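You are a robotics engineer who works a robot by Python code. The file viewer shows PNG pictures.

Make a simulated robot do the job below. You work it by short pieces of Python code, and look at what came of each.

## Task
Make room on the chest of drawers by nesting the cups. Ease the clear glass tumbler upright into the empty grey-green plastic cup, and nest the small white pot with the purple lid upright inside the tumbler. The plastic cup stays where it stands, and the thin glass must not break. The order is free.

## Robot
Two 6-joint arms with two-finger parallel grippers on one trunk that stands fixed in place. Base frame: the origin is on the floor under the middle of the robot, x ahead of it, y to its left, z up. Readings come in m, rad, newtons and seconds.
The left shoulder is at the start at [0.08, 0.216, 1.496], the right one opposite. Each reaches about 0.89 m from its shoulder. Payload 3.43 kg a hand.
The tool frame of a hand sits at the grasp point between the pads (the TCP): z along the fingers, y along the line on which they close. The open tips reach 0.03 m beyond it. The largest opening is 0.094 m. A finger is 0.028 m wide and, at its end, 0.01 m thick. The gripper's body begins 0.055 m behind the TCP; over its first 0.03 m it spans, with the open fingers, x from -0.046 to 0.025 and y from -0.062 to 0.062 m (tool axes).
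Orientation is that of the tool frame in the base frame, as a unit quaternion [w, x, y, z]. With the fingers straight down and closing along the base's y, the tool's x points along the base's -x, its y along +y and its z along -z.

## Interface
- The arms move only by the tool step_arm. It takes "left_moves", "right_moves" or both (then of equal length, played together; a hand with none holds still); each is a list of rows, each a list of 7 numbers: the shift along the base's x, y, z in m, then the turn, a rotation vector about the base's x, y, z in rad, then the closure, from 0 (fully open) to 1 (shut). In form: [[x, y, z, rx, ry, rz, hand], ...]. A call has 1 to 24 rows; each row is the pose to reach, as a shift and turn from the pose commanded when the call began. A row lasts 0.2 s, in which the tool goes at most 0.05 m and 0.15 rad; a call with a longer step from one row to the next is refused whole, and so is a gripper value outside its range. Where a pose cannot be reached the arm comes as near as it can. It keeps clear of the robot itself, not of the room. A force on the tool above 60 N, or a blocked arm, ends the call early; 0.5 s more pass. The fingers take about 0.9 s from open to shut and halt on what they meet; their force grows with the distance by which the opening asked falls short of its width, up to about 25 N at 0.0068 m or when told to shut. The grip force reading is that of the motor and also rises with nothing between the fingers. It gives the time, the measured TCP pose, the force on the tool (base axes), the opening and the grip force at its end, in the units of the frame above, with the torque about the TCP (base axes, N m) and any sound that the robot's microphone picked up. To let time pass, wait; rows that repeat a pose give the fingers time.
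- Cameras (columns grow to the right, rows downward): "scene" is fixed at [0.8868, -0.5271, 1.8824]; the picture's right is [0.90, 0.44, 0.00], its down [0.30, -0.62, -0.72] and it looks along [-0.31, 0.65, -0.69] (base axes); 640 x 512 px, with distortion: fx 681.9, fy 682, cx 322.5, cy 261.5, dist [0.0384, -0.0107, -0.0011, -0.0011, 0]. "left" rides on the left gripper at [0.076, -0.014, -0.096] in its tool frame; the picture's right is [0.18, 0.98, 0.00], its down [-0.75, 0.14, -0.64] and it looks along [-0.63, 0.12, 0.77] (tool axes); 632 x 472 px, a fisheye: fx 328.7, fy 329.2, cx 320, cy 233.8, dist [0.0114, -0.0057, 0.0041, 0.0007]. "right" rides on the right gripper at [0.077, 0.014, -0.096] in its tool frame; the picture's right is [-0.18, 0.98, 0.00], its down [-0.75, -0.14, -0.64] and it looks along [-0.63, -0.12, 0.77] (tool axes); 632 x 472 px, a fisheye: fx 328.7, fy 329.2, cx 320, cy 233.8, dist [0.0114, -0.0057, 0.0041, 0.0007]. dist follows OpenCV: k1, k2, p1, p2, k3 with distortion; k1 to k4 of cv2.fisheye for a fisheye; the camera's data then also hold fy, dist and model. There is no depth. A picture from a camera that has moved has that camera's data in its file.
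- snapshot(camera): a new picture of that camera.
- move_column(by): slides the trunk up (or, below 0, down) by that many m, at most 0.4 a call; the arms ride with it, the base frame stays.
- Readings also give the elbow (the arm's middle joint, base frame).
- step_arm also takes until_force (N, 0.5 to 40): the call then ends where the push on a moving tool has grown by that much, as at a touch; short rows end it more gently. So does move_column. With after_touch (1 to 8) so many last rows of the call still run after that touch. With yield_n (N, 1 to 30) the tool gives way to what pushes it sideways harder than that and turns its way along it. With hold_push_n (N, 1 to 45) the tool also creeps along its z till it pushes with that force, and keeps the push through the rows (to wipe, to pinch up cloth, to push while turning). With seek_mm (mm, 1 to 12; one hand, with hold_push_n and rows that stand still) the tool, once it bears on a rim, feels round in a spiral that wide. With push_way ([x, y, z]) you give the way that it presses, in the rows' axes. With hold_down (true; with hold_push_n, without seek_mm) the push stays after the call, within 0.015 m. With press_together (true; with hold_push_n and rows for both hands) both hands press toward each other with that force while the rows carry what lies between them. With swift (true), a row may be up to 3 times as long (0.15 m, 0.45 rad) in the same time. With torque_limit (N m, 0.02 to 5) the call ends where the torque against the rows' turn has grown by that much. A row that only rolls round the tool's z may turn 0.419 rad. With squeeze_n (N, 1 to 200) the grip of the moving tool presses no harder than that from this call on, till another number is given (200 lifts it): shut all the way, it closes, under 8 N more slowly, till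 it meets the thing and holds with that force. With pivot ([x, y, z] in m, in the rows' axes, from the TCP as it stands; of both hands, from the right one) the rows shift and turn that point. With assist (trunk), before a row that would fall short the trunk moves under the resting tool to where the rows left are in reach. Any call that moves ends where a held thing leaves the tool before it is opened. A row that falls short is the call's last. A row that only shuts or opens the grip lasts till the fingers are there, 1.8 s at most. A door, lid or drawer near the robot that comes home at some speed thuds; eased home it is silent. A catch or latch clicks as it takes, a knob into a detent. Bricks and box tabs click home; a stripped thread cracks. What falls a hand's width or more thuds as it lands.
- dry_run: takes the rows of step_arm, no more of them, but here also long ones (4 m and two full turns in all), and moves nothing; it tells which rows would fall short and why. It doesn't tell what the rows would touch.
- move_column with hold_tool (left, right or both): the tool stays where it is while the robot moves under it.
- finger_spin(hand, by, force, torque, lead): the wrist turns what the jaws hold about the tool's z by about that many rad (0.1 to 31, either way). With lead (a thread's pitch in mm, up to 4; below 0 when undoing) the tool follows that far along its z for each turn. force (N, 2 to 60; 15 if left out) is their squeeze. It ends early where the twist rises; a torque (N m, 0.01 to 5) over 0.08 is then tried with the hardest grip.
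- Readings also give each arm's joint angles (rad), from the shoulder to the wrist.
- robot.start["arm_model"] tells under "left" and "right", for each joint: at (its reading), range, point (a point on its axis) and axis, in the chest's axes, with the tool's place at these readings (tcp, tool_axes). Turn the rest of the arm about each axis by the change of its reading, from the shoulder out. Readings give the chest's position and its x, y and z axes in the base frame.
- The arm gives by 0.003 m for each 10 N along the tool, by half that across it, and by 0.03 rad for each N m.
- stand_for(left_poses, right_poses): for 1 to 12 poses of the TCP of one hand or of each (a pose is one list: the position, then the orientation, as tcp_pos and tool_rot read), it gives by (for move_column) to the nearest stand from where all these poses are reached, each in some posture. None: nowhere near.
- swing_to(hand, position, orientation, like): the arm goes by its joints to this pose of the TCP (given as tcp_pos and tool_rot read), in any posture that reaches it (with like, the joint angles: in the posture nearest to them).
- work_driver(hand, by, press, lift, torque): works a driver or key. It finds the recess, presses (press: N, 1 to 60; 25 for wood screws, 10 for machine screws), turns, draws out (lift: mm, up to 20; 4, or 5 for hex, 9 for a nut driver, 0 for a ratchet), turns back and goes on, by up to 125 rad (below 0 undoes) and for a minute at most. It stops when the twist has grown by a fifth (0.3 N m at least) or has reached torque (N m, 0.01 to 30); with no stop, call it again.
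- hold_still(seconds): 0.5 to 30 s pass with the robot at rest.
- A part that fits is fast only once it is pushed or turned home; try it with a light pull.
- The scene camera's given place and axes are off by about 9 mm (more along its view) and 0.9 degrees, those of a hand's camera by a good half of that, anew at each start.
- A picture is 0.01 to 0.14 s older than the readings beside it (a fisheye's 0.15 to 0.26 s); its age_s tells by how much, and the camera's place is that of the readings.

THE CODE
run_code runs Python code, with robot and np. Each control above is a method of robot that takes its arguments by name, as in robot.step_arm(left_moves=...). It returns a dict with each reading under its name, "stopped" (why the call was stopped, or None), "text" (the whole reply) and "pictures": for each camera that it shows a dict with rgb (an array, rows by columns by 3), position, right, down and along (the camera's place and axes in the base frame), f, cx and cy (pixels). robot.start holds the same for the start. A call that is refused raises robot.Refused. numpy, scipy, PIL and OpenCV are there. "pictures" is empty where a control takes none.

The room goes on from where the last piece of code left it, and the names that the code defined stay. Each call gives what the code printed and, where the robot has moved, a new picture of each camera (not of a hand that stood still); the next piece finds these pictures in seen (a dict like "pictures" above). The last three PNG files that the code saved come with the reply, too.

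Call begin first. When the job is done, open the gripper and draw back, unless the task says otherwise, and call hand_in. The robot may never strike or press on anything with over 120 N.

Request:
begin()

```text
The code runs in /workdir/runs/start0.
time_s: 0.0
left_tcp_pos: [0.3694, 0.7641, 1.1698]
left_tool_rot: [0.0, 0.0, 1.0, 0.0]
left_contact_force: [-0.1, -0.1, -0.2]
left_torque: [-0.02, 0.01, 0.0]
left_grip_width: 0.0939
left_grip_force: 0.1
left_joint angles: [1.086, 0.909, 0.0, 1.009, 0.0, -1.918, -1.086]
left_elbow: [0.2237, 0.4885, 1.3013]
right_tcp_pos: [0.636, -0.0489, 1.1508]
right_tool_rot: [0.0, 0.001, 1.0, 0.0]
right_contact_force: [0.5, 0.1, 0.1]
right_torque: [-0.02, -0.01, 0.03]
right_grip_width: 0.0938
right_grip_force: 0.0
right_joint angles: [-0.291, 0.757, 0.0, 1.243, 0.0, -2.0, 0.291]
right_elbow: [0.3443, -0.135, 1.2593]
trunk travel left (down, up): [-0.827, 0.013]
chest position: [-0.0005, -0.0004, 1.4957]
chest axes: [[1.0, -0.0002, -0.0003], [0.0002, 1.0, -0.0002], [0.0003, 0.0002, 1.0]]
at 0 s; pictures: scene, right, left
```

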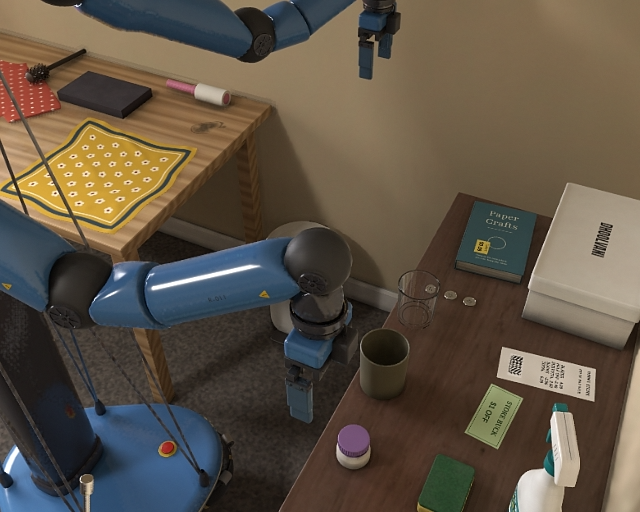

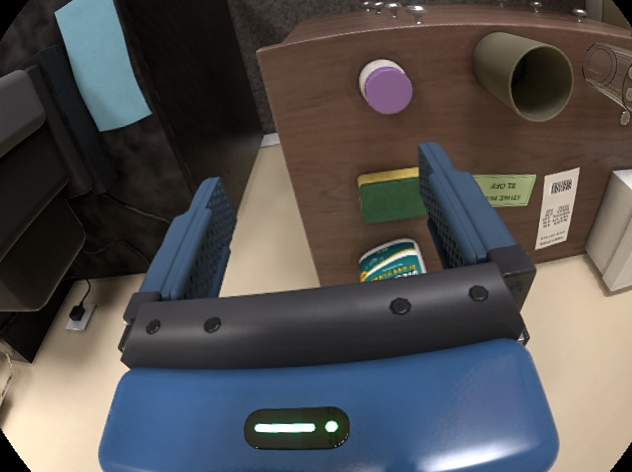

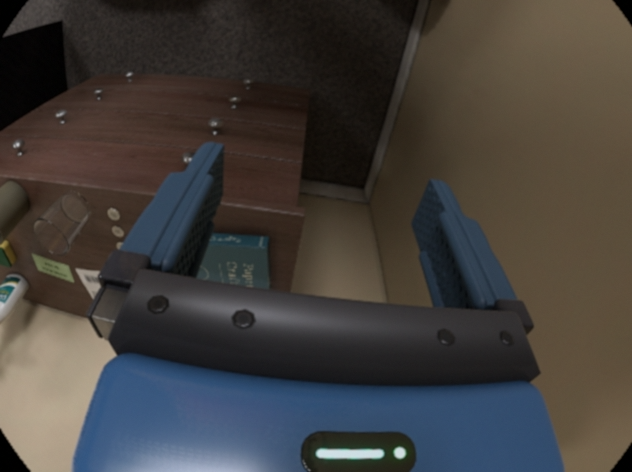

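```python
import cv2, json
from PIL import Image
s=robot.start
print(s.keys())
for k,v in s['pictures'].items():
    print(k,{a:(b if a!='rgb' else b.shape) for a,b in v.items()})
print(json.dumps(s['arm_model'],default=str))
def save(img,name,box=None,sc=1):
    im=Image.fromarray(img)
    if box: im=im.crop(box)
    im=im.resize((int(im.width*sc),int(im.height*sc)),Image.LANCZOS)
    im.save(name)
save(s['pictures']['scene']['rgb'],'a.png',(300,240,520,500),4)
save(s['pictures']['right']['rgb'],'b.png',(330,0,632,200),4)
```

```text
dict_keys(['stopped', 'text', 'time_s', 'left_tcp_pos', 'left_tool_rot', 'left_contact_force', 'left_torque', 'left_grip_width', 'left_grip_force', 'left_joint angles', 'left_elbow', 'right_tcp_pos', 'right_tool_rot', 'right_contact_force', 'right_torque', 'right_grip_width', 'right_grip_force', 'right_joint angles', 'right_elbow', 'trunk travel left (down, up)', 'chest position', 'chest axes', 'pictures', 'arm_model'])
scene {'position': array([ 0.8868, -0.5271,  1.8824]), 'right': array([0.9004, 0.4351, 0.    ]), 'down': array([ 0.3008, -0.6225, -0.7225]), 'along': array([-0.3143,  0.6505, -0.6914]), 'f': 681.9, 'cx': 322.5, 'cy': 261.5, 'fy': 682.0, 'dist': array([ 0.0384, -0.0107, -0.0011, -0.0011,  0.    ]), 'model': 'radial', 'age_s': 0.05, 'rgb': (512, 640, 3)}
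right {'position': array([ 0.5604, -0.0354,  1.2483]), 'right': array([1.857e-01, 9.826e-01, 9.000e-04]), 'down': array([ 0.7531, -0.1429,  0.6422]), 'along': array([ 0.6311, -0.1186, -0.7666]), 'f': 328.7, 'cx': 320.0, 'cy': 233.8, 'fy': 329.2, 'dist': array([ 0.0114, -0.0057,  0.0041,  0.0007]), 'model': 'fisheye', 'age_s': 0.227, 'rgb': (472, 632, 3)}
left {'position': array([0.2916, 0.7502, 1.2656]), 'right': array([-1.853e-01,  9.827e-01,  7.000e-04]), 'down': array([0.753 , 0.1415, 0.6427]), 'along': array([ 0.6314,  0.1195, -0.7661]), 'f': 328.7, 'cx': 320.0, 'cy': 233.8, 'fy': 329.2, 'dist': array([ 0.0114, -0.0057,  0.0041,  0.0007]), 'model': 'fisheye', 'age_s': 0.231, 'rgb': (472, 632, 3)}
{"left": {"at": [1.08629, 0.90914, 0.0, 1.00863, 0.0, -1.91777, -1.08612], "range": [[-1.8675, 1.8675], [-1.15192, 2.16421], [0.0, 0.0], [0.03491, 2.56563], [-2.86234, 2.86234], [-2.00713, 2.00713], [-3.00197, 3.00197]], "point": [[0.0796, 0.2154, 0.1021], [0.0796, 0.2154, 0.0003], [0.1196, 0.2913, -0.0665], [0.2234, 0.4885, -0.1932], [0.2738, 0.5842, -0.1934], [0.3684, 0.7639, -0.1199], [0.3684, 0.7639, -0.1899]], "axis": [[-0.0003, -0.0002, 1.0], [0.8849, -0.4658, 0.0002], [0.0, 0.0, 0.0], [0.8849, -0.4658, 0.0002], [-0.438, -0.8321, -0.3403], [0.8849, -0.4658, 0.0001], [-0.0002, -0.0001, 1.0]], "slides": [false, false, false, false, false, false, false], "tcp": [0.3685, 0.764, -0.3249], "tool_axes": [[-1.0, -0.0002, -0.0002], [-0.0002, 1.0, 0.0001], [0.0002, 0.0001, -1.0]]}, "right": {"at": [-0.29077, 0.7573, 0.0, 1.24267, 0.00035, -1.9998, 0.29182], "range": [[-1.8675, 1.8675], [-1.15192, 2.16421], [0.0, 0.0], [0.03491, 2.56563], [-2.86234, 2.86234], [-2.00713, 2.00713], [-3.00197, 3.00197]], "point": [[0.0796, -0.2159, 0.1021], [0.0796, -0.2159, 0.0002], [0.1512, -0.1945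, -0.0788], [0.344, -0.1367, -0.2377], [0.4472, -0.1058, -0.229], [0.6353, -0.0495, -0.1391], [0.6353, -0.0495, -0.2091]], "axis": [[0.0003, 0.0002, -1.0], [0.2868, -0.958, -0.0001], [0.0, 0.0, 0.0], [0.2868, -0.958, -0.0001], [0.871, 0.2607, 0.4164], [0.2869, -0.958, -0.0003], [0.0004, 0.0005, -1.0]], "slides": [false, false, false, false, false, false, false], "tcp": [0.6354, -0.0494, -0.3441], "tool_axes": [[-1.0, 0.0008, -0.0004], [0.0008, 1.0, 0.0005], [0.0004, 0.0005, -1.0]]}}
at 0 s; pictures: a.png, b.png
```

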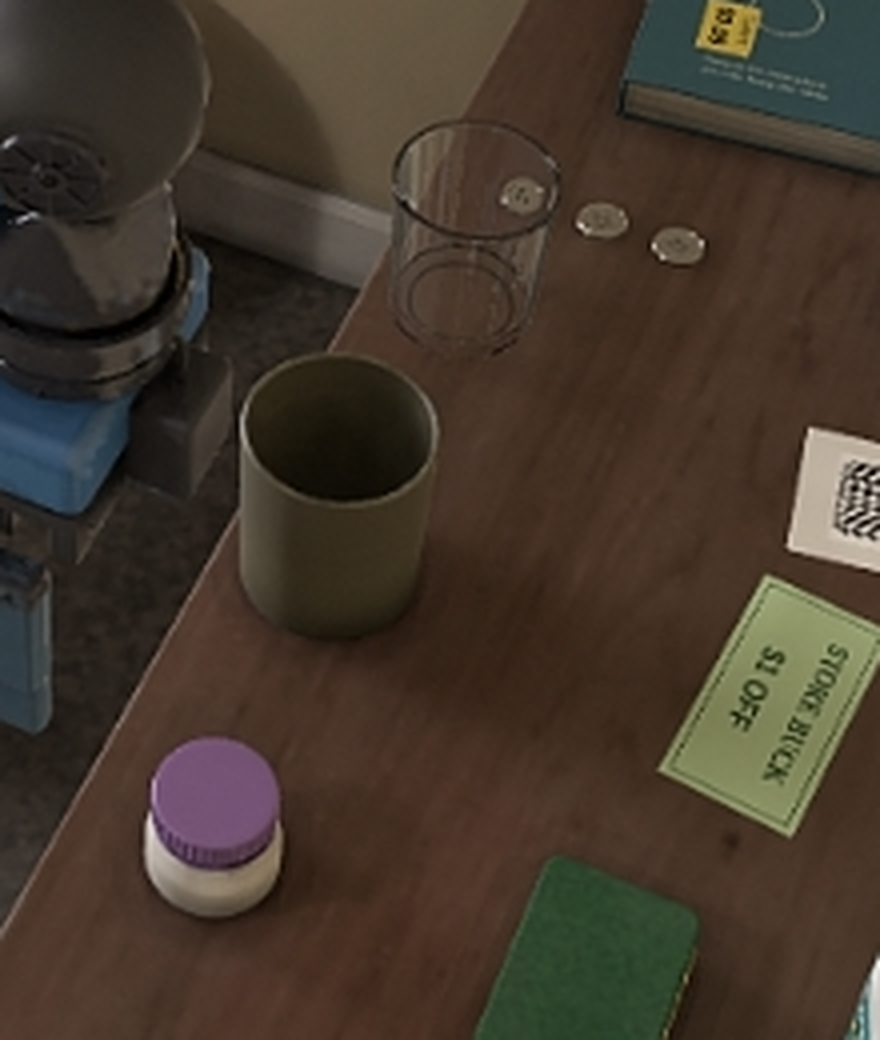

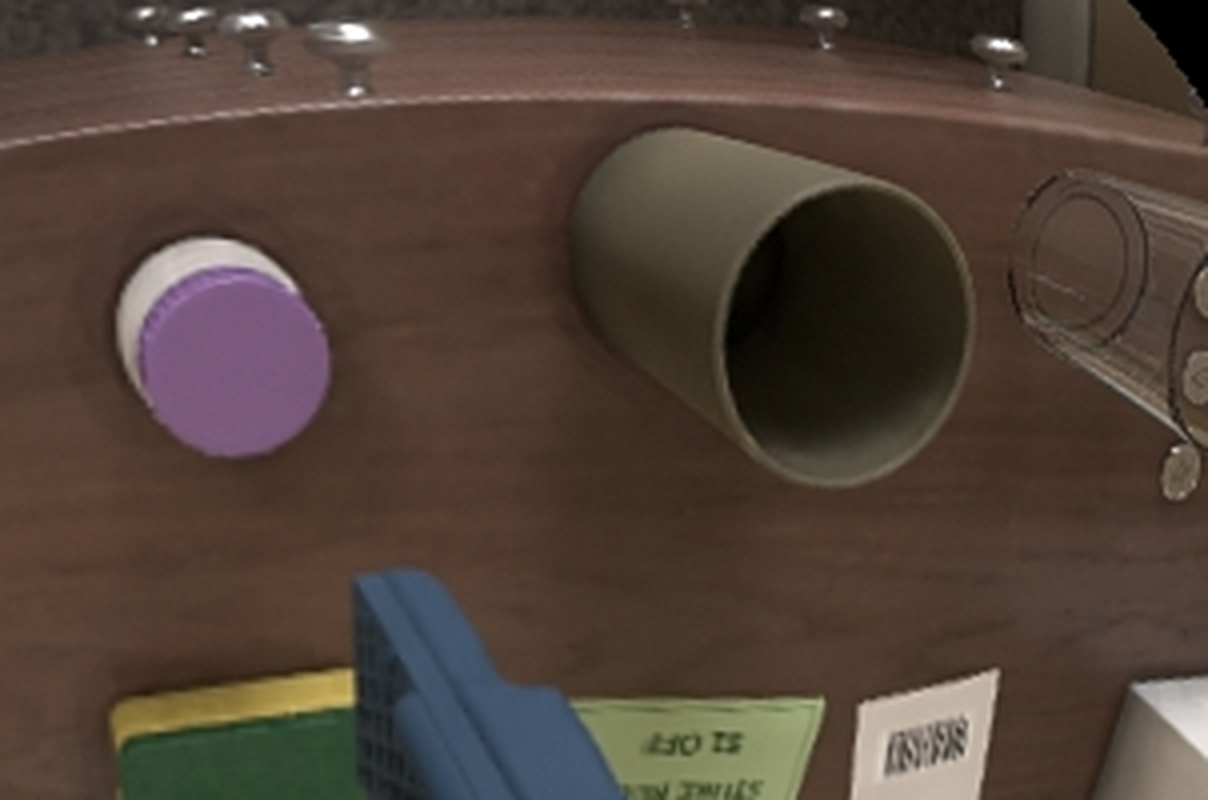

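```python
from scipy.spatial.transform import Rotation as Rot
from scipy.optimize import least_squares
def Kof(c): return np.array([[c['f'],0,c['cx']],[0,c['fy'],c['cy']],[0,0,1.]])
def Rof(c): return np.array([c['right'],c['down'],c['along']]).T
def ray(c,u,v):
    p=np.array([[[u,v]]],float)
    if c['model']=='fisheye':
        x=(u-c['cx'])/c['f']; y=(v-c['cy'])/c['fy']; td=np.hypot(x,y); t=td; k=c['dist']
        for _ in range(20): t=td/(1+k[0]*t**2+k[1]*t**4+k[2]*t**6+k[3]*t**8)
        d=np.array([x/td*np.sin(t),y/td*np.sin(t),np.cos(t)])
    else:
        q=cv2.undistortPoints(p,Kof(c),np.array(c['dist']))[0,0]; d=np.array([q[0],q[1],1]); d/=np.linalg.norm(d)
    d=Rof(c)@d
    return np.array(c['position']),d/np.linalg.norm(d)
def proj(c,P):
    P=np.atleast_2d(P); Q=(P-c['position'])@Rof(c)
    if c['model']=='fisheye':
        r=np.hypot(Q[:,0],Q[:,1]); t=np.arctan2(r,Q[:,2]); k=c['dist']
        td=t*(1+k[0]*t**2+k[1]*t**4+k[2]*t**6+k[3]*t**8)
        return np.c_[c['cx']+c['f']*td*Q[:,0]/r,c['cy']+c['fy']*td*Q[:,1]/r]
    return cv2.projectPoints(Q,np.zeros(3),np.zeros(3),Kof(c),np.array(c['dist']))[0][:,0]
def tri(obs):
    A=np.zeros((3,3));b=np.zeros(3);rs=[]
    for c,u,v in obs:
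        o,d=ray(c,u,v);M=np.eye(3)-np.outer(d,d);A+=M;b+=M@o;rs.append((o,M))
    P=np.linalg.solve(A,b)
    return P,[round(float(np.linalg.norm(M@(P-o))),4) for o,M in rs]
def onz(c,u,v,z):
    o,d=ray(c,u,v); return o+d*(z-o[2])/d[2]
np.set_printoptions(precision=4,suppress=True)
S0=s['pictures']['scene'];R0=s['pictures']['right'];L0=s['pictures']['left']
print('lid',tri([(S0,300+215/4,240+793/4),(R0,330+237/4,369/4)]))
print('cup rim',tri([(S0,300+339/4,240+429/4),(R0,330+846/4,335/4)]))
print('coupon',tri([(S0,300+767/4,240+575/4),(R0,330+825/4,699/4)]))
print('receipt',tri([(S0,300+808/4,240+428/4),(R0,330+998/4,669/4)]))
print('coin',tri([(S0,300+678/4,240+245/4),(R0,330+1180/4,472/4)]))
print('glass bottom',tri([(S0,300+462/4,240+298/4),(R0,330+1080/4,265/4)]))
```

```text
lid (array([0.6673, 0.0252, 0.916 ]), [0.0088, 0.0088])
cup rim (array([0.6552, 0.1915, 0.948 ]), [0.0098, 0.0098])
coupon (array([0.8393, 0.278 , 0.846 ]), [0.0094, 0.0094])
receipt (array([0.8346, 0.3757, 0.8423]), [0.0083, 0.0083])
coin (array([0.743 , 0.4715, 0.8373]), [0.0075, 0.0075])
glass bottom (array([0.6549, 0.385 , 0.8388]), [0.0086, 0.0086])
at 0 s; pictures: none, as the robot has not moved
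```

```python
import pickle
last=dict(s)
def q2R(q): return Rot.from_quat([q[1],q[2],q[3],q[0]])
def R2q(R):
    q=R.as_quat(); return [q[3],q[0],q[1],q[2]]
DOWN=q2R([0,0,1,0])
def Rz(d): return Rot.from_euler('z',d,degrees=True)
def Ry(d): return Rot.from_euler('y',d,degrees=True)
def Rx(d): return Rot.from_euler('x',d,degrees=True)
grip={'left':0.,'right':0.}
def pose(h): return np.array(last[h+'_tcp_pos']),q2R(last[h+'_tool_rot'])
def upd(r):
    global last
    last=dict(last); last.update({k:v for k,v in r.items()}); return r
def rows_to(h,p,R=None,g=None,v=0.03,w=0.1,n=None):
    p0,R0_=pose(h)
    d=np.array(p)-p0; rv=np.zeros(3) if R is None else (R*R0_.inv()).as_rotvec()
    if n is None: n=max(1,int(np.ceil(max(np.linalg.norm(d)/v,np.linalg.norm(rv)/w))))
    g=grip[h] if g is None else g
    return [list(d*(i+1)/n)+list(rv*(i+1)/n)+[g] for i in range(n)]
def show(h,r=None):
    r=r or last
    R=q2R(r[h+'_tool_rot']).as_matrix()
    print(h,'p',np.array(r[h+'_tcp_pos']),'z',R[:,2].round(3),'y',R[:,1].round(3),'F',r[h+'_contact_force'],'T',r[h+'_torque'],'w',r[h+'_grip_width'],'gf',r[h+'_grip_force'],'stop',r.get('stopped'))
def dry(h,p,R=None):
    rows=rows_to(h,p,R,n=8)
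    return robot.dry_run(**{h+'_moves':rows})['text']
def go(h,p,R=None,g=None,v=0.03,w=0.1,quiet=False,**kw):
    if g is not None: grip[h]=g
    while True:
        rows=rows_to(h,p,R,None,v,w)
        r=upd(robot.step_arm(**{h+'_moves':rows[:24]},**kw))
        if len(rows)<=24 or r['stopped']: break
    if not quiet: show(h)
    return r
views=[]
def snap(cam,keep=True):
    upd(robot.hold_still(seconds=0.5))
    r=robot.snapshot(camera=cam); c=dict(r['pictures'][cam]); c['cam']=cam
    if cam!='scene': c['tp'],c['tR']=pose(cam)
    if keep: views.append(c)
    return c
for p,R in [([0.56,0.05,1.08],DOWN),([0.56,0.19,1.08],DOWN),([0.55,0.33,1.06],DOWN),([0.55,0.33,1.06],Rz(30)*DOWN)]:
    print(p,dry('right',p,R))
```

```text
[0.56, 0.05, 1.08] every row is in reach
[0.56, 0.19, 1.08] every row is in reach
[0.55, 0.33, 1.06] right hand would fall short: row 6, 7, 8 (row 6: the arm is stretched; short by 0.03 m and 0.0 rad; no clear posture reaches the last pose from here; with assist the robot looks for a place from which the rows are in reach)
[0.55, 0.33, 1.06] right hand would fall short: row 6, 7, 8 (row 6: the arm is stretched; short by 0.03 m and 0.035 rad; no clear posture reaches the last pose from here; with assist the robot looks for a place from which the rows are in reach)
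at 0 s; pictures: scene
```

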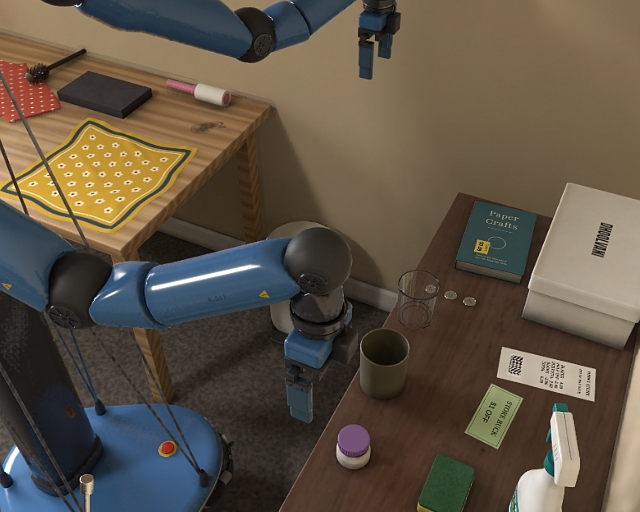

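```python
c=snap('right')
go('right',[0.58,0.03,1.06],DOWN); c1=snap('right')
go('right',[0.58,0.19,1.08],DOWN); c2=snap('right')
go('right',[0.55,0.25,1.06],Rz(30)*DOWN); c3=snap('right')
for n,c in zip('abc',[c1,c2,c3]): save(c['rgb'],n+'.png',None,2)
```

```text
right p [0.5795 0.0288 1.0615] z [ 0.  0. -1.] y [0.002 1.    0.   ] F [0.1, 0.2, -0.7] T [0.03, 0.02, 0.01] w 0.0938 gf 0.0 stop None
right p [0.5819 0.192  1.0774] z [-0.    -0.002 -1.   ] y [ 0.002  1.    -0.002] F [0.5, 0.5, 0.0] T [0.0, 0.0, -0.01] w 0.0938 gf 0.1 stop None
right p [0.5663 0.2123 1.072 ] z [ 0.    -0.002 -1.   ] y [-0.221  0.975 -0.002] F [0.1, 0.5, 0.8] T [0.03, -0.02, 0.03] w 0.0938 gf 0.1 stop None
at 7 s; pictures: scene, right, a.png, b.png, c.png
```

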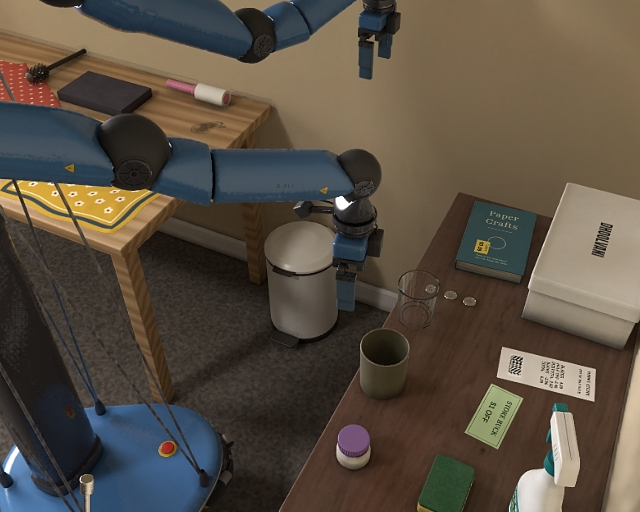

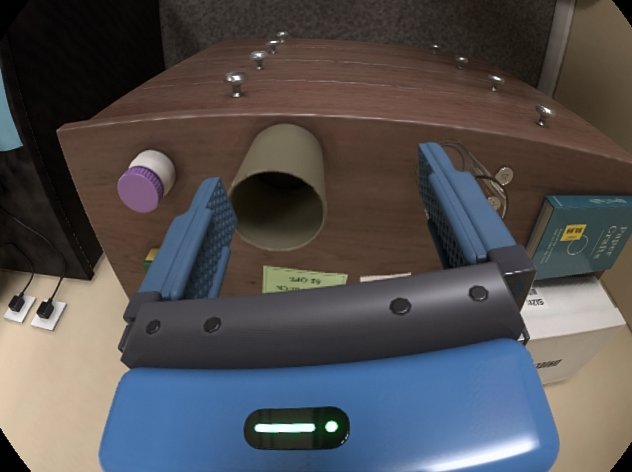

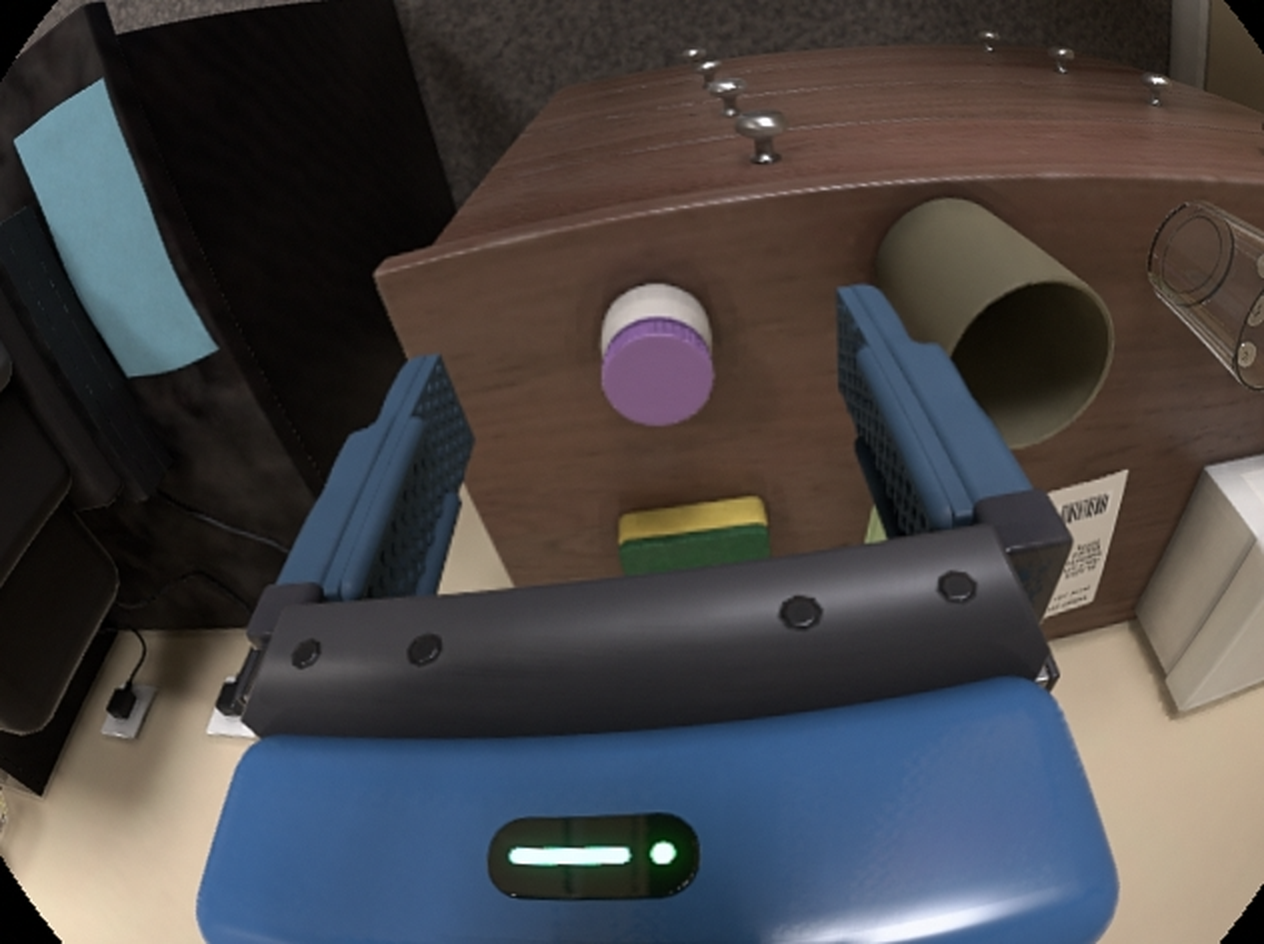

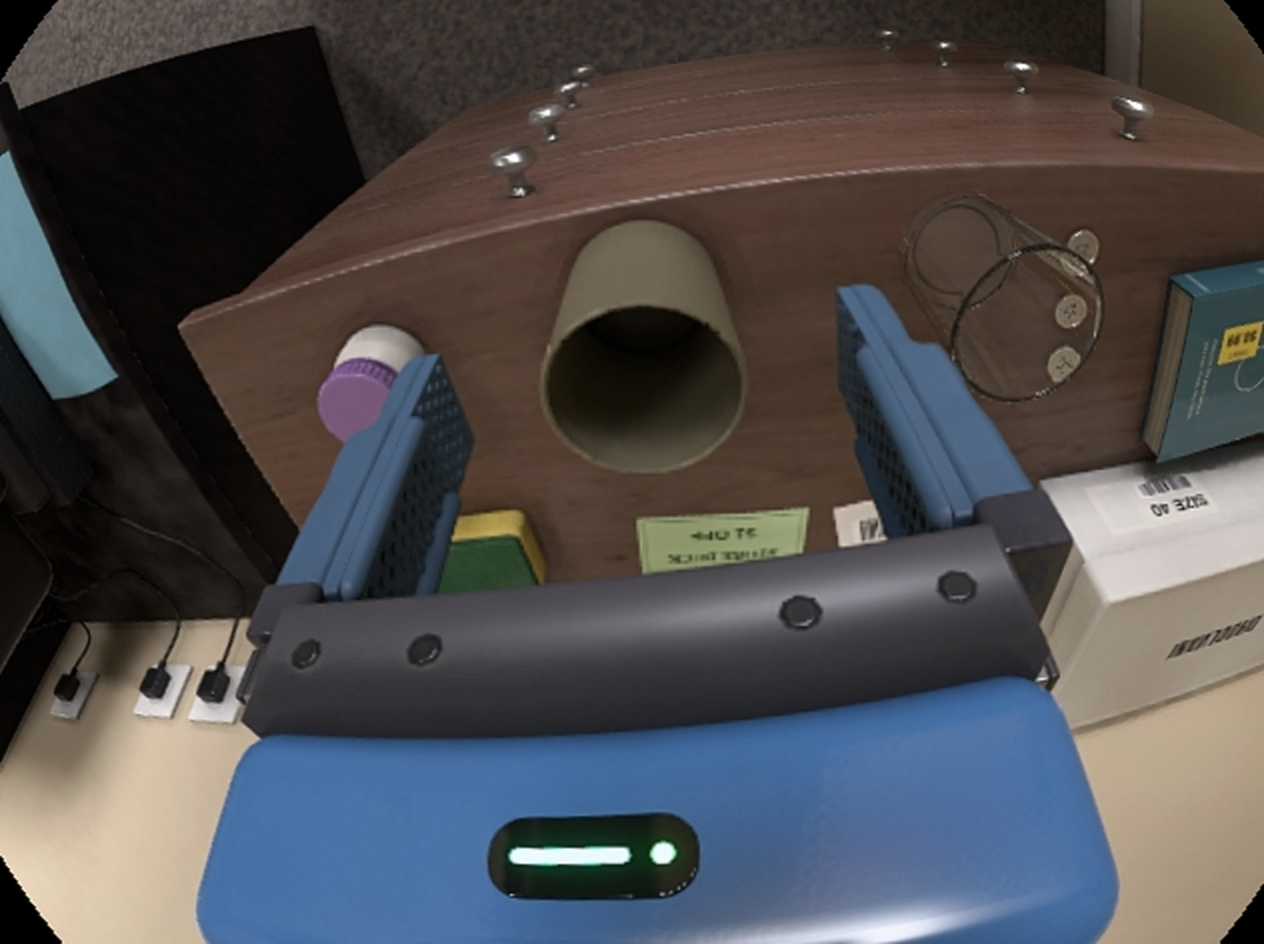

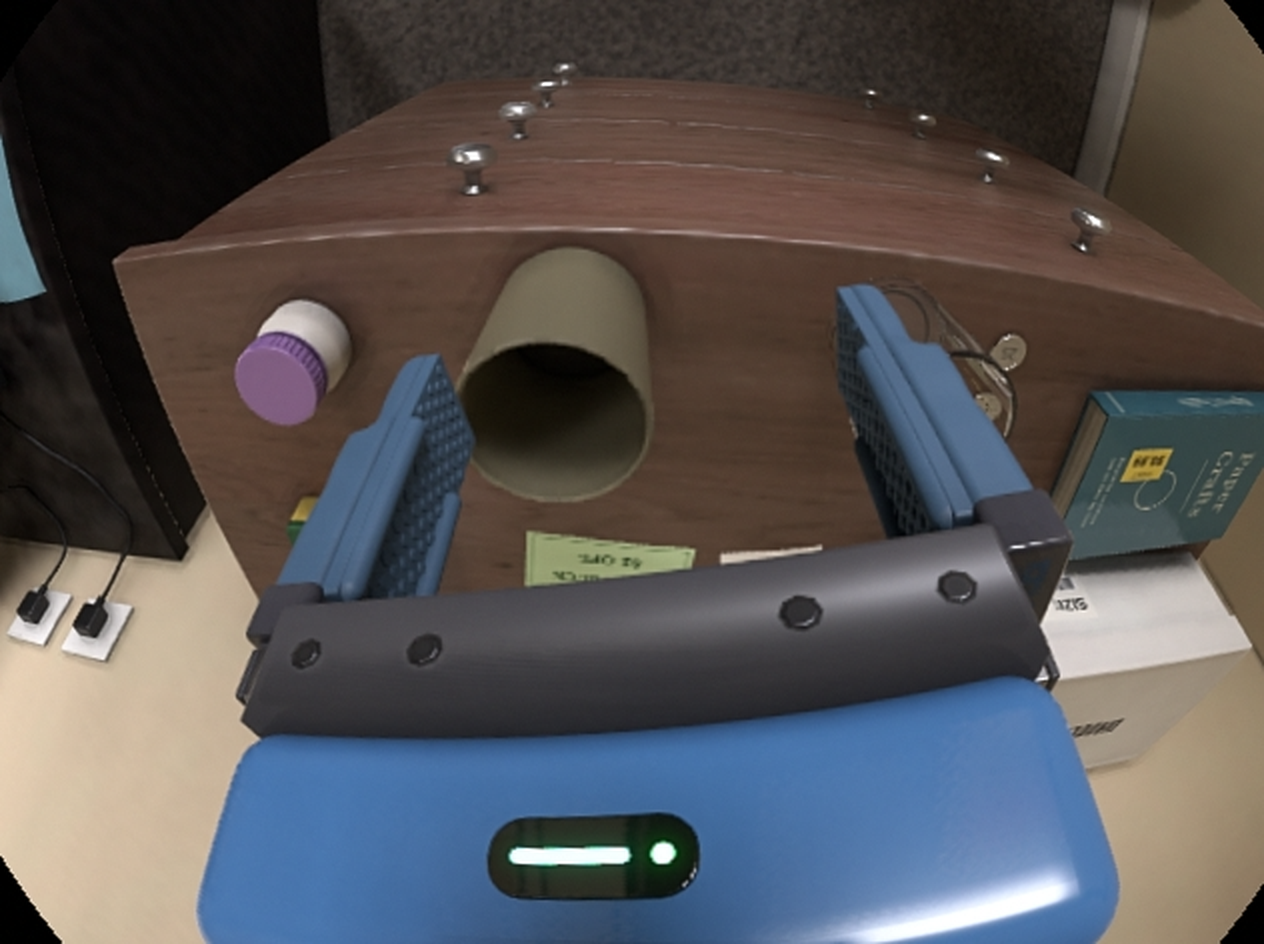

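```python
print(robot.hold_still(seconds=0.5)['text'])
for p,R in [([0.57,0.385,1.08],DOWN),([0.655,0.385,1.0],DOWN),([0.655,0.19,1.0],DOWN),([0.66,0.025,0.95],DOWN)]:
    print(p,dry('left',p,R))
for p,R in [([0.655,0.19,1.0],DOWN),([0.66,0.025,0.95],DOWN)]:
    print(p,dry('right',p,R))
```

```text
time_s: 7.0
left_tcp_pos: [0.369, 0.7637, 1.1711]
left_tool_rot: [0.0, 0.0, 1.0, 0.0]
left_contact_force: [0.1, 0.0, -0.7]
left_mean force: [0.03, 0.12, 0.24]
left_torque: [0.01, -0.03, 0.0]
left_grip_width: 0.0939
left_grip_force: 0.1
left_joint angles: [1.086, 0.911, 0.0, 1.011, 0.0, -1.922, -1.086]
left_elbow: [0.2224, 0.4913, 1.3003]
right_tcp_pos: [0.5662, 0.2127, 1.0722]
right_tool_rot: [0.0, -0.111, 0.994, -0.001]
right_contact_force: [0.1, -0.1, 0.4]
right_mean force: [-0.07, 0.14, 0.08]
right_torque: [0.0, 0.04, 0.0]
right_grip_width: 0.0938
right_grip_force: 0.0
right_joint angles: [-0.723, 1.127, 0.0, 0.258, 0.0, -1.388, 0.501]
right_elbow: [0.3383, 0.0124, 1.37]
trunk travel left (down, up): [-0.827, 0.013]
chest position: [0.0007, 0.0001, 1.4945]
chest axes: [[1.0, 0.0, -0.0002], [0.0, 1.0, -0.0003], [0.0002, 0.0003, 1.0]]
[0.57, 0.385, 1.08] left hand would fall short: row 2, 3, 4, 5, 6, 7 (row 2: joint 5 at its end (1 is at the shoulder); short by 0.017 m and 0.0 rad; another posture of the arm reaches the last pose; with assist the robot looks for a place from which the rows are in reach)
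[0.655, 0.385, 1.0] every row is in reach
[0.655, 0.19, 1.0] left hand would fall short: row 2, 3, 7, 8 (row 2: joint 5 at its end (1 is at the shoulder); short by 0.064 m and 0.0 rad; no clear posture reaches the last pose from here; with assist the robot looks for a place from which the rows are in reach)
[0.66, 0.025, 0.95] left hand would fall short: row 1, 2, 3, 4, 6, 7, 8 (row 1: joint 5 at its end (1 is at the shoulder); short by 0.025 m and 0.0 rad; no clear posture reaches the last pose from here; it does with the tool turned by [0.0, -0.524, 0.0] rad about the base axes; with assist the robot looks for a place from which the rows are in reach)
[0.655, 0.19, 1.0] right hand would fall short: row 1, 2, 3, 4, 5, 6, 7, 8 (row 1: the arm is stretched; short by 0.013 m and 0.017 rad; no clear posture reaches the last pose from here; with assist the robot looks for a place from which the rows are in reach)
[0.66, 0.025, 0.95] right hand would fall short: row 4, 5, 6, 7, 8 (row 4: the arm is stretched; short by 0.019 m and 0.017 rad; the last pose is in reach with the trunk moved by -0.1 m; with assist the robot looks for a place from which the rows are in reach)
at 7 s; pictures: scene
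```

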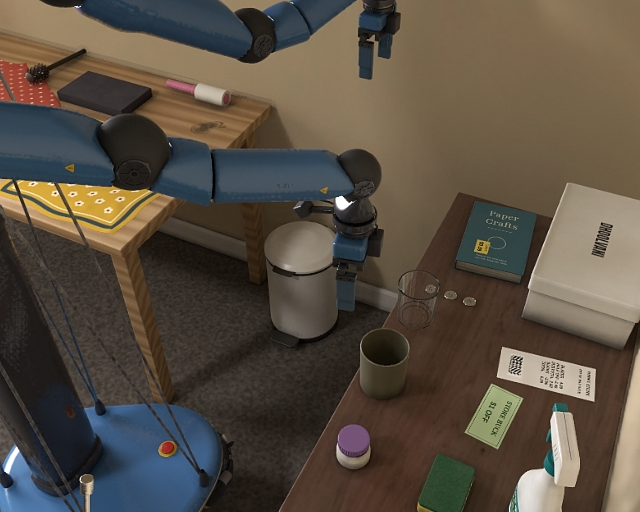

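```python
AM=s['arm_model']
def fk(h,q,links=False):
    m=AM[h]; R=np.eye(3); t=np.zeros(3); pts=[]
    for i in range(7):
        a=np.array(m['axis'][i]); p=np.array(m['point'][i])
        pts.append(R@p+t)
        if np.linalg.norm(a)<0.5: continue
        Ri=Rot.from_rotvec(a/np.linalg.norm(a)*(q[i]-m['at'][i])).as_matrix()
        t=R@(p-Ri@p)+t; R=R@Ri
    P=R@np.array(m['tcp'])+t; T=R@np.array(m['tool_axes']).T
    return (P,T,np.array(pts)) if links else (P,T)
IDX=[0,1,3,4,5,6]
def ik(h,p,R,cz,q0=None,tries=1):
    rg=np.array(AM[h]['range'])[IDX]; Rm=R.as_matrix(); pt=np.array(p)-[0,0,cz]
    def f(x):
        q=np.zeros(7);q[IDX]=x;P,T=fk(h,q)
        return np.r_[(P-pt)*3,Rot.from_matrix(T@Rm.T).as_rotvec()]
    out=[]
    for k in range(tries):
        x0=np.array(q0 if q0 is not None else last[h+'_joint angles'])[IDX] if k==0 else np.random.uniform(rg[:,0],rg[:,1])
        r=least_squares(f,np.clip(x0,rg[:,0]+1e-3,rg[:,1]-1e-3),bounds=(rg[:,0],rg[:,1]),max_nfev=60)
        q=np.zeros(7);q[IDX]=r.x
        e=np.linalg.norm(r.fun)
        if tries==1: return q,e
        if e<2e-3 and not any(np.abs(q-o).max()<0.05 for o in out): out.append(q)
    return out
print(fk('right',last['right_joint angles'])[0]+last['chest position'],last['right_tcp_pos'])
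go('right',[0.58,0.05,1.06],Rz(35)*DOWN); c1=snap('right')
go('right',[0.60,0.0,1.05],Rz(-40)*DOWN); c2=snap('right')
go('right',[0.56,-0.02,1.02],Ry(-20)*DOWN); c3=snap('right')
for n,c in zip('abc',[c1,c2,c3]): save(c['rgb'],n+'.png',None,2)
```

```text
[0.5662 0.2128 1.0727] [0.5663, 0.2124, 1.0723]
right p [0.5773 0.0493 1.0576] z [-0.002  0.006 -1.   ] y [-0.569  0.823  0.006] F [0.0, 0.7, 0.0] T [0.01, 0.0, 0.0] w 0.0938 gf 0.2 stop None
right p [0.6016 0.0017 1.0519] z [-0.004  0.001 -1.   ] y [ 0.64   0.769 -0.001] F [0.5, -0.1, 1.1] T [-0.03, 0.02, -0.02] w 0.0938 gf 0.1 stop None
right p [ 0.56   -0.0205  1.0201] z [ 0.347 -0.004 -0.938] y [ 0.003  1.    -0.004] F [-0.5, 0.5, 0.9] T [0.0, 0.02, -0.02] w 0.0938 gf 0.0 stop None
at 15 s; pictures: scene, right, a.png, b.png, c.png
```

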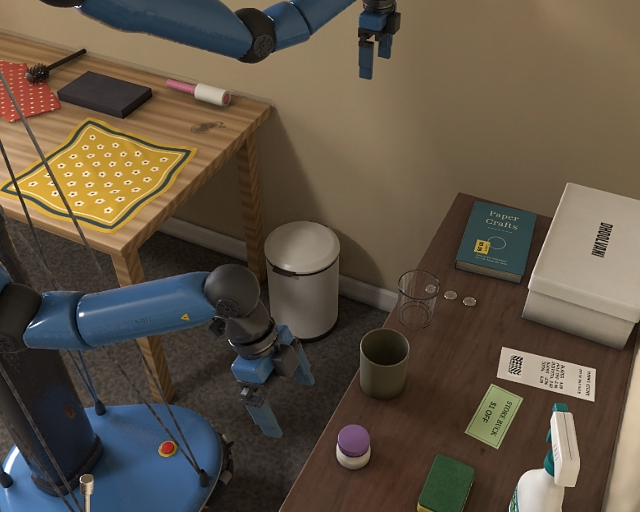

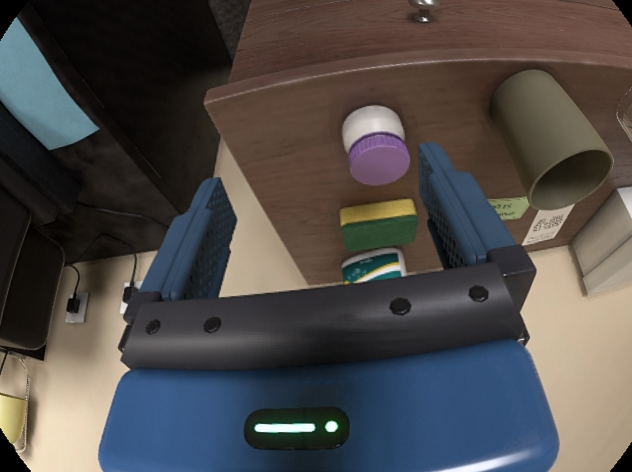

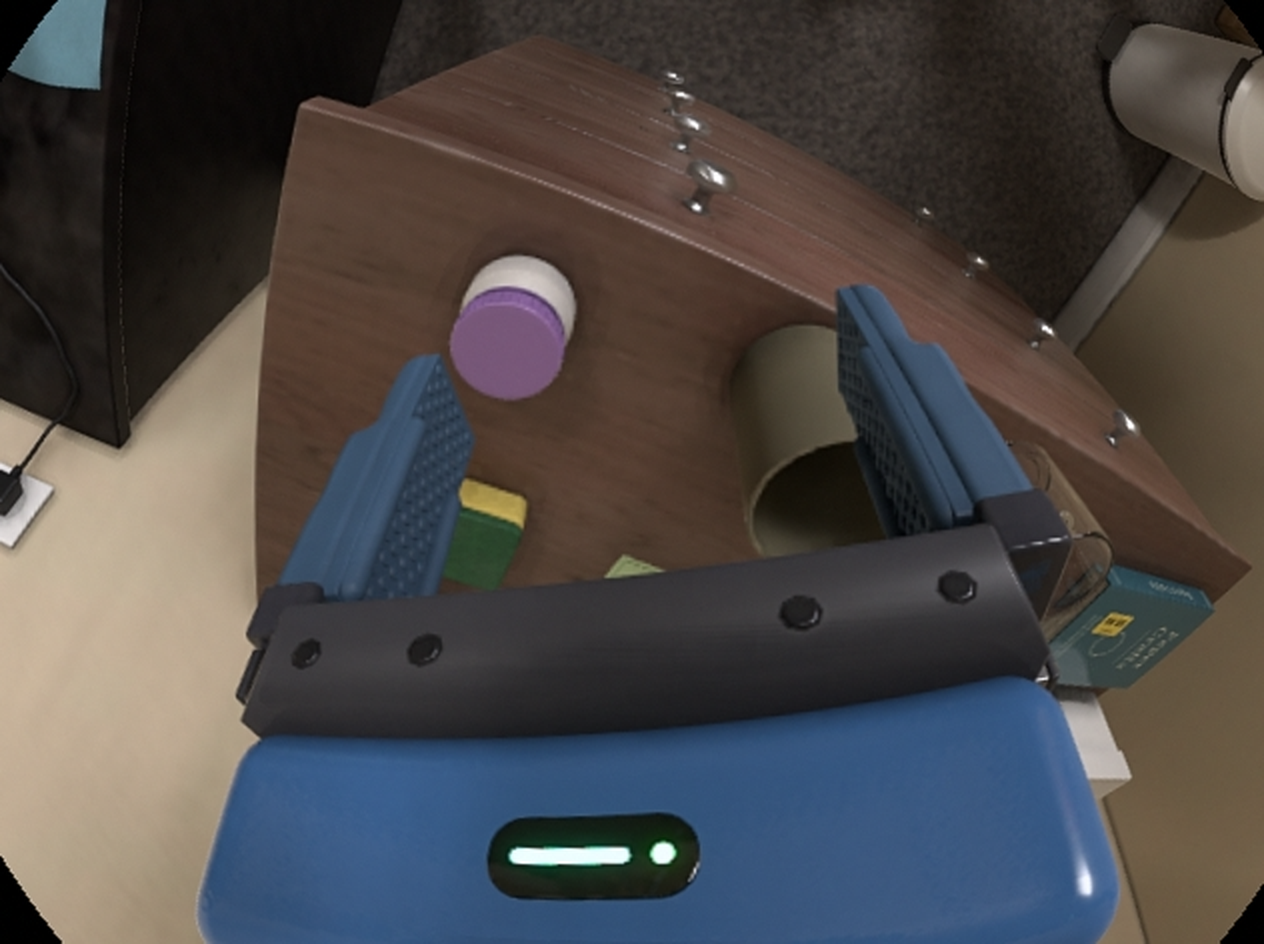

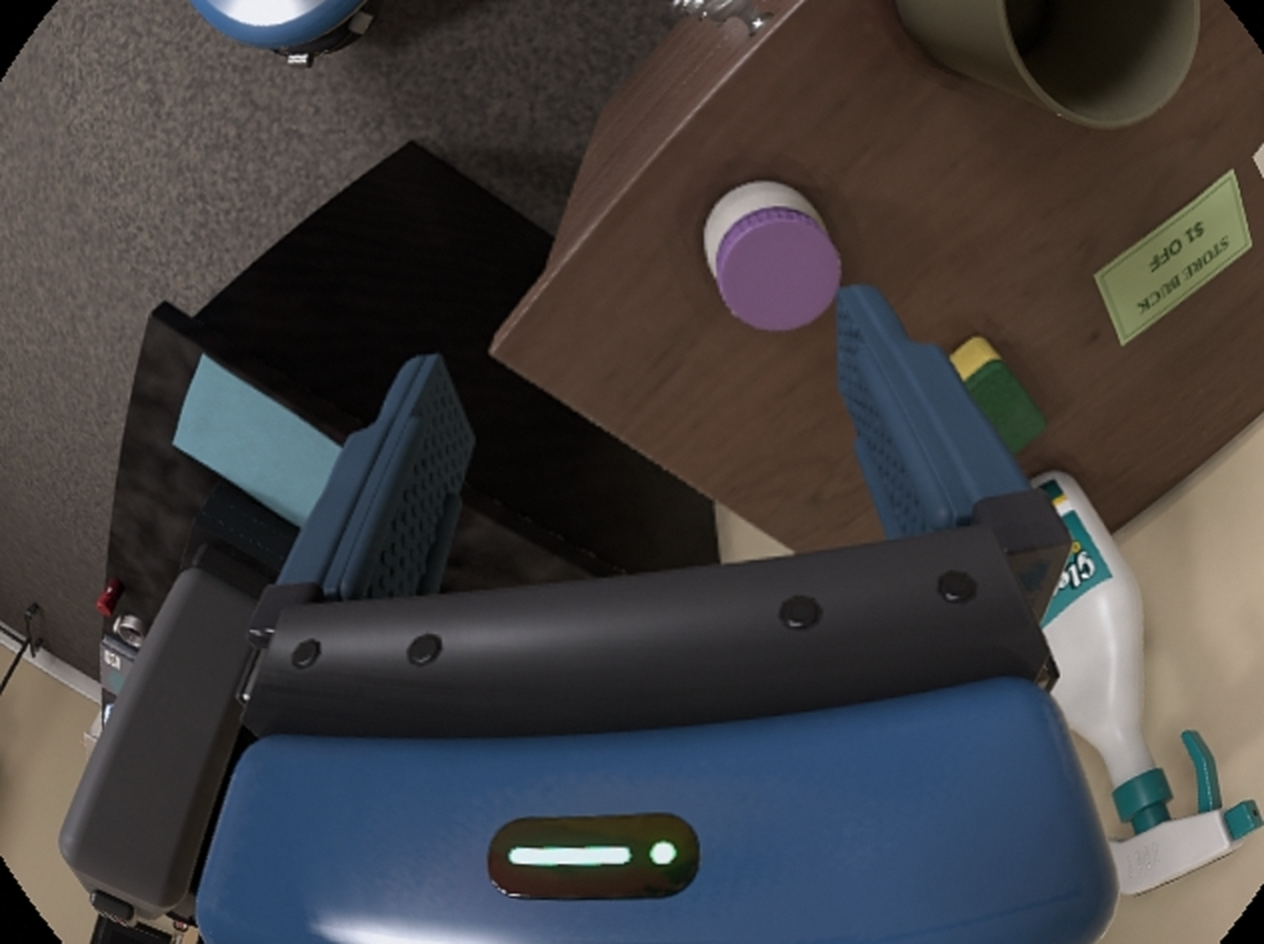

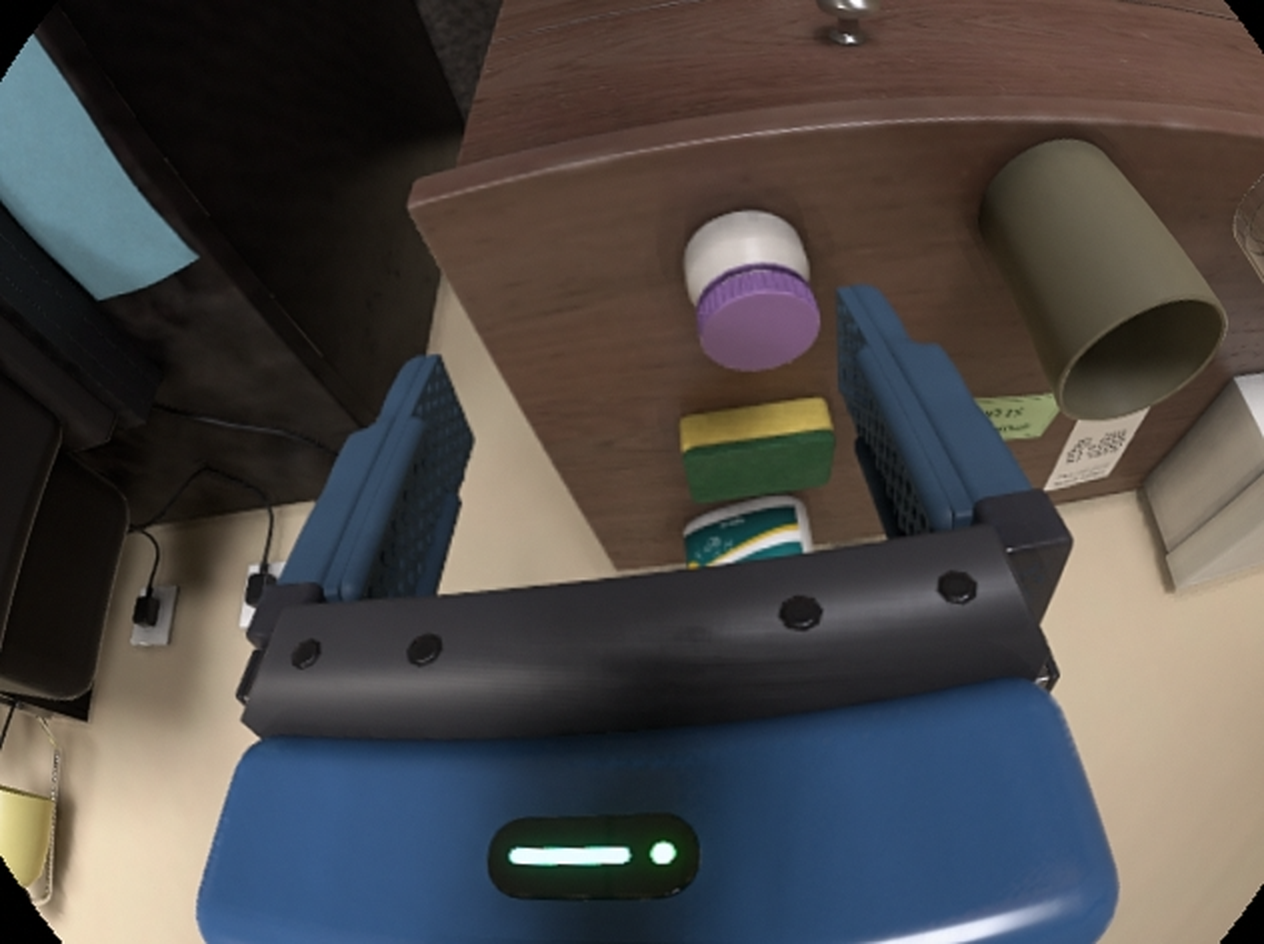

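```python
go('right',[0.54,-0.15,1.02],DOWN)
print(dry('left',[0.42,0.68,1.02],DOWN))
go('left',[0.42,0.68,1.02],DOWN)
print(dry('left',[0.58,0.385,1.02],DOWN))
go('left',[0.58,0.385,1.02],DOWN); c1=snap('left')
go('left',[0.64,0.385,1.05],Rz(25)*DOWN); c2=snap('left')
go('left',[0.56,0.38,0.97],Ry(-25)*DOWN); c3=snap('left')
for n,c in zip('abc',[c1,c2,c3]): save(c['rgb'],n+'.png',None,2)
```

```text
right p [ 0.5409 -0.1511  1.0185] z [ 0.002  0.002 -1.   ] y [-0.     1.     0.002] F [0.1, 0.0, -0.2] T [-0.04, 0.04, 0.0] w 0.0938 gf 0.1 stop None
every row is in reach
left p [0.4176 0.6806 1.0184] z [-0.002  0.    -1.   ] y [0. 1. 0.] F [-0.7, -0.6, 0.0] T [-0.02, -0.01, 0.01] w 0.0939 gf 0.0 stop None
every row is in reach
left p [0.5832 0.3841 1.0208] z [ 0.  0. -1.] y [0. 1. 0.] F [-0.4, 0.7, 0.0] T [-0.03, 0.01, 0.02] w 0.0939 gf 0.0 stop None
left p [0.6409 0.3864 1.052 ] z [-0.002 -0.    -1.   ] y [-0.425  0.905  0.   ] F [-0.2, -0.2, -0.1] T [0.03, 0.0, 0.02] w 0.0939 gf 0.1 stop None
left p [0.5576 0.381  0.9708] z [ 0.424  0.002 -0.906] y [-0.     1.     0.002] F [0.3, 0.3, -0.9] T [-0.01, -0.02, 0.01] w 0.0939 gf 0.1 stop None
at 27 s; pictures: scene, right, left, a.png, b.png, c.png
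```

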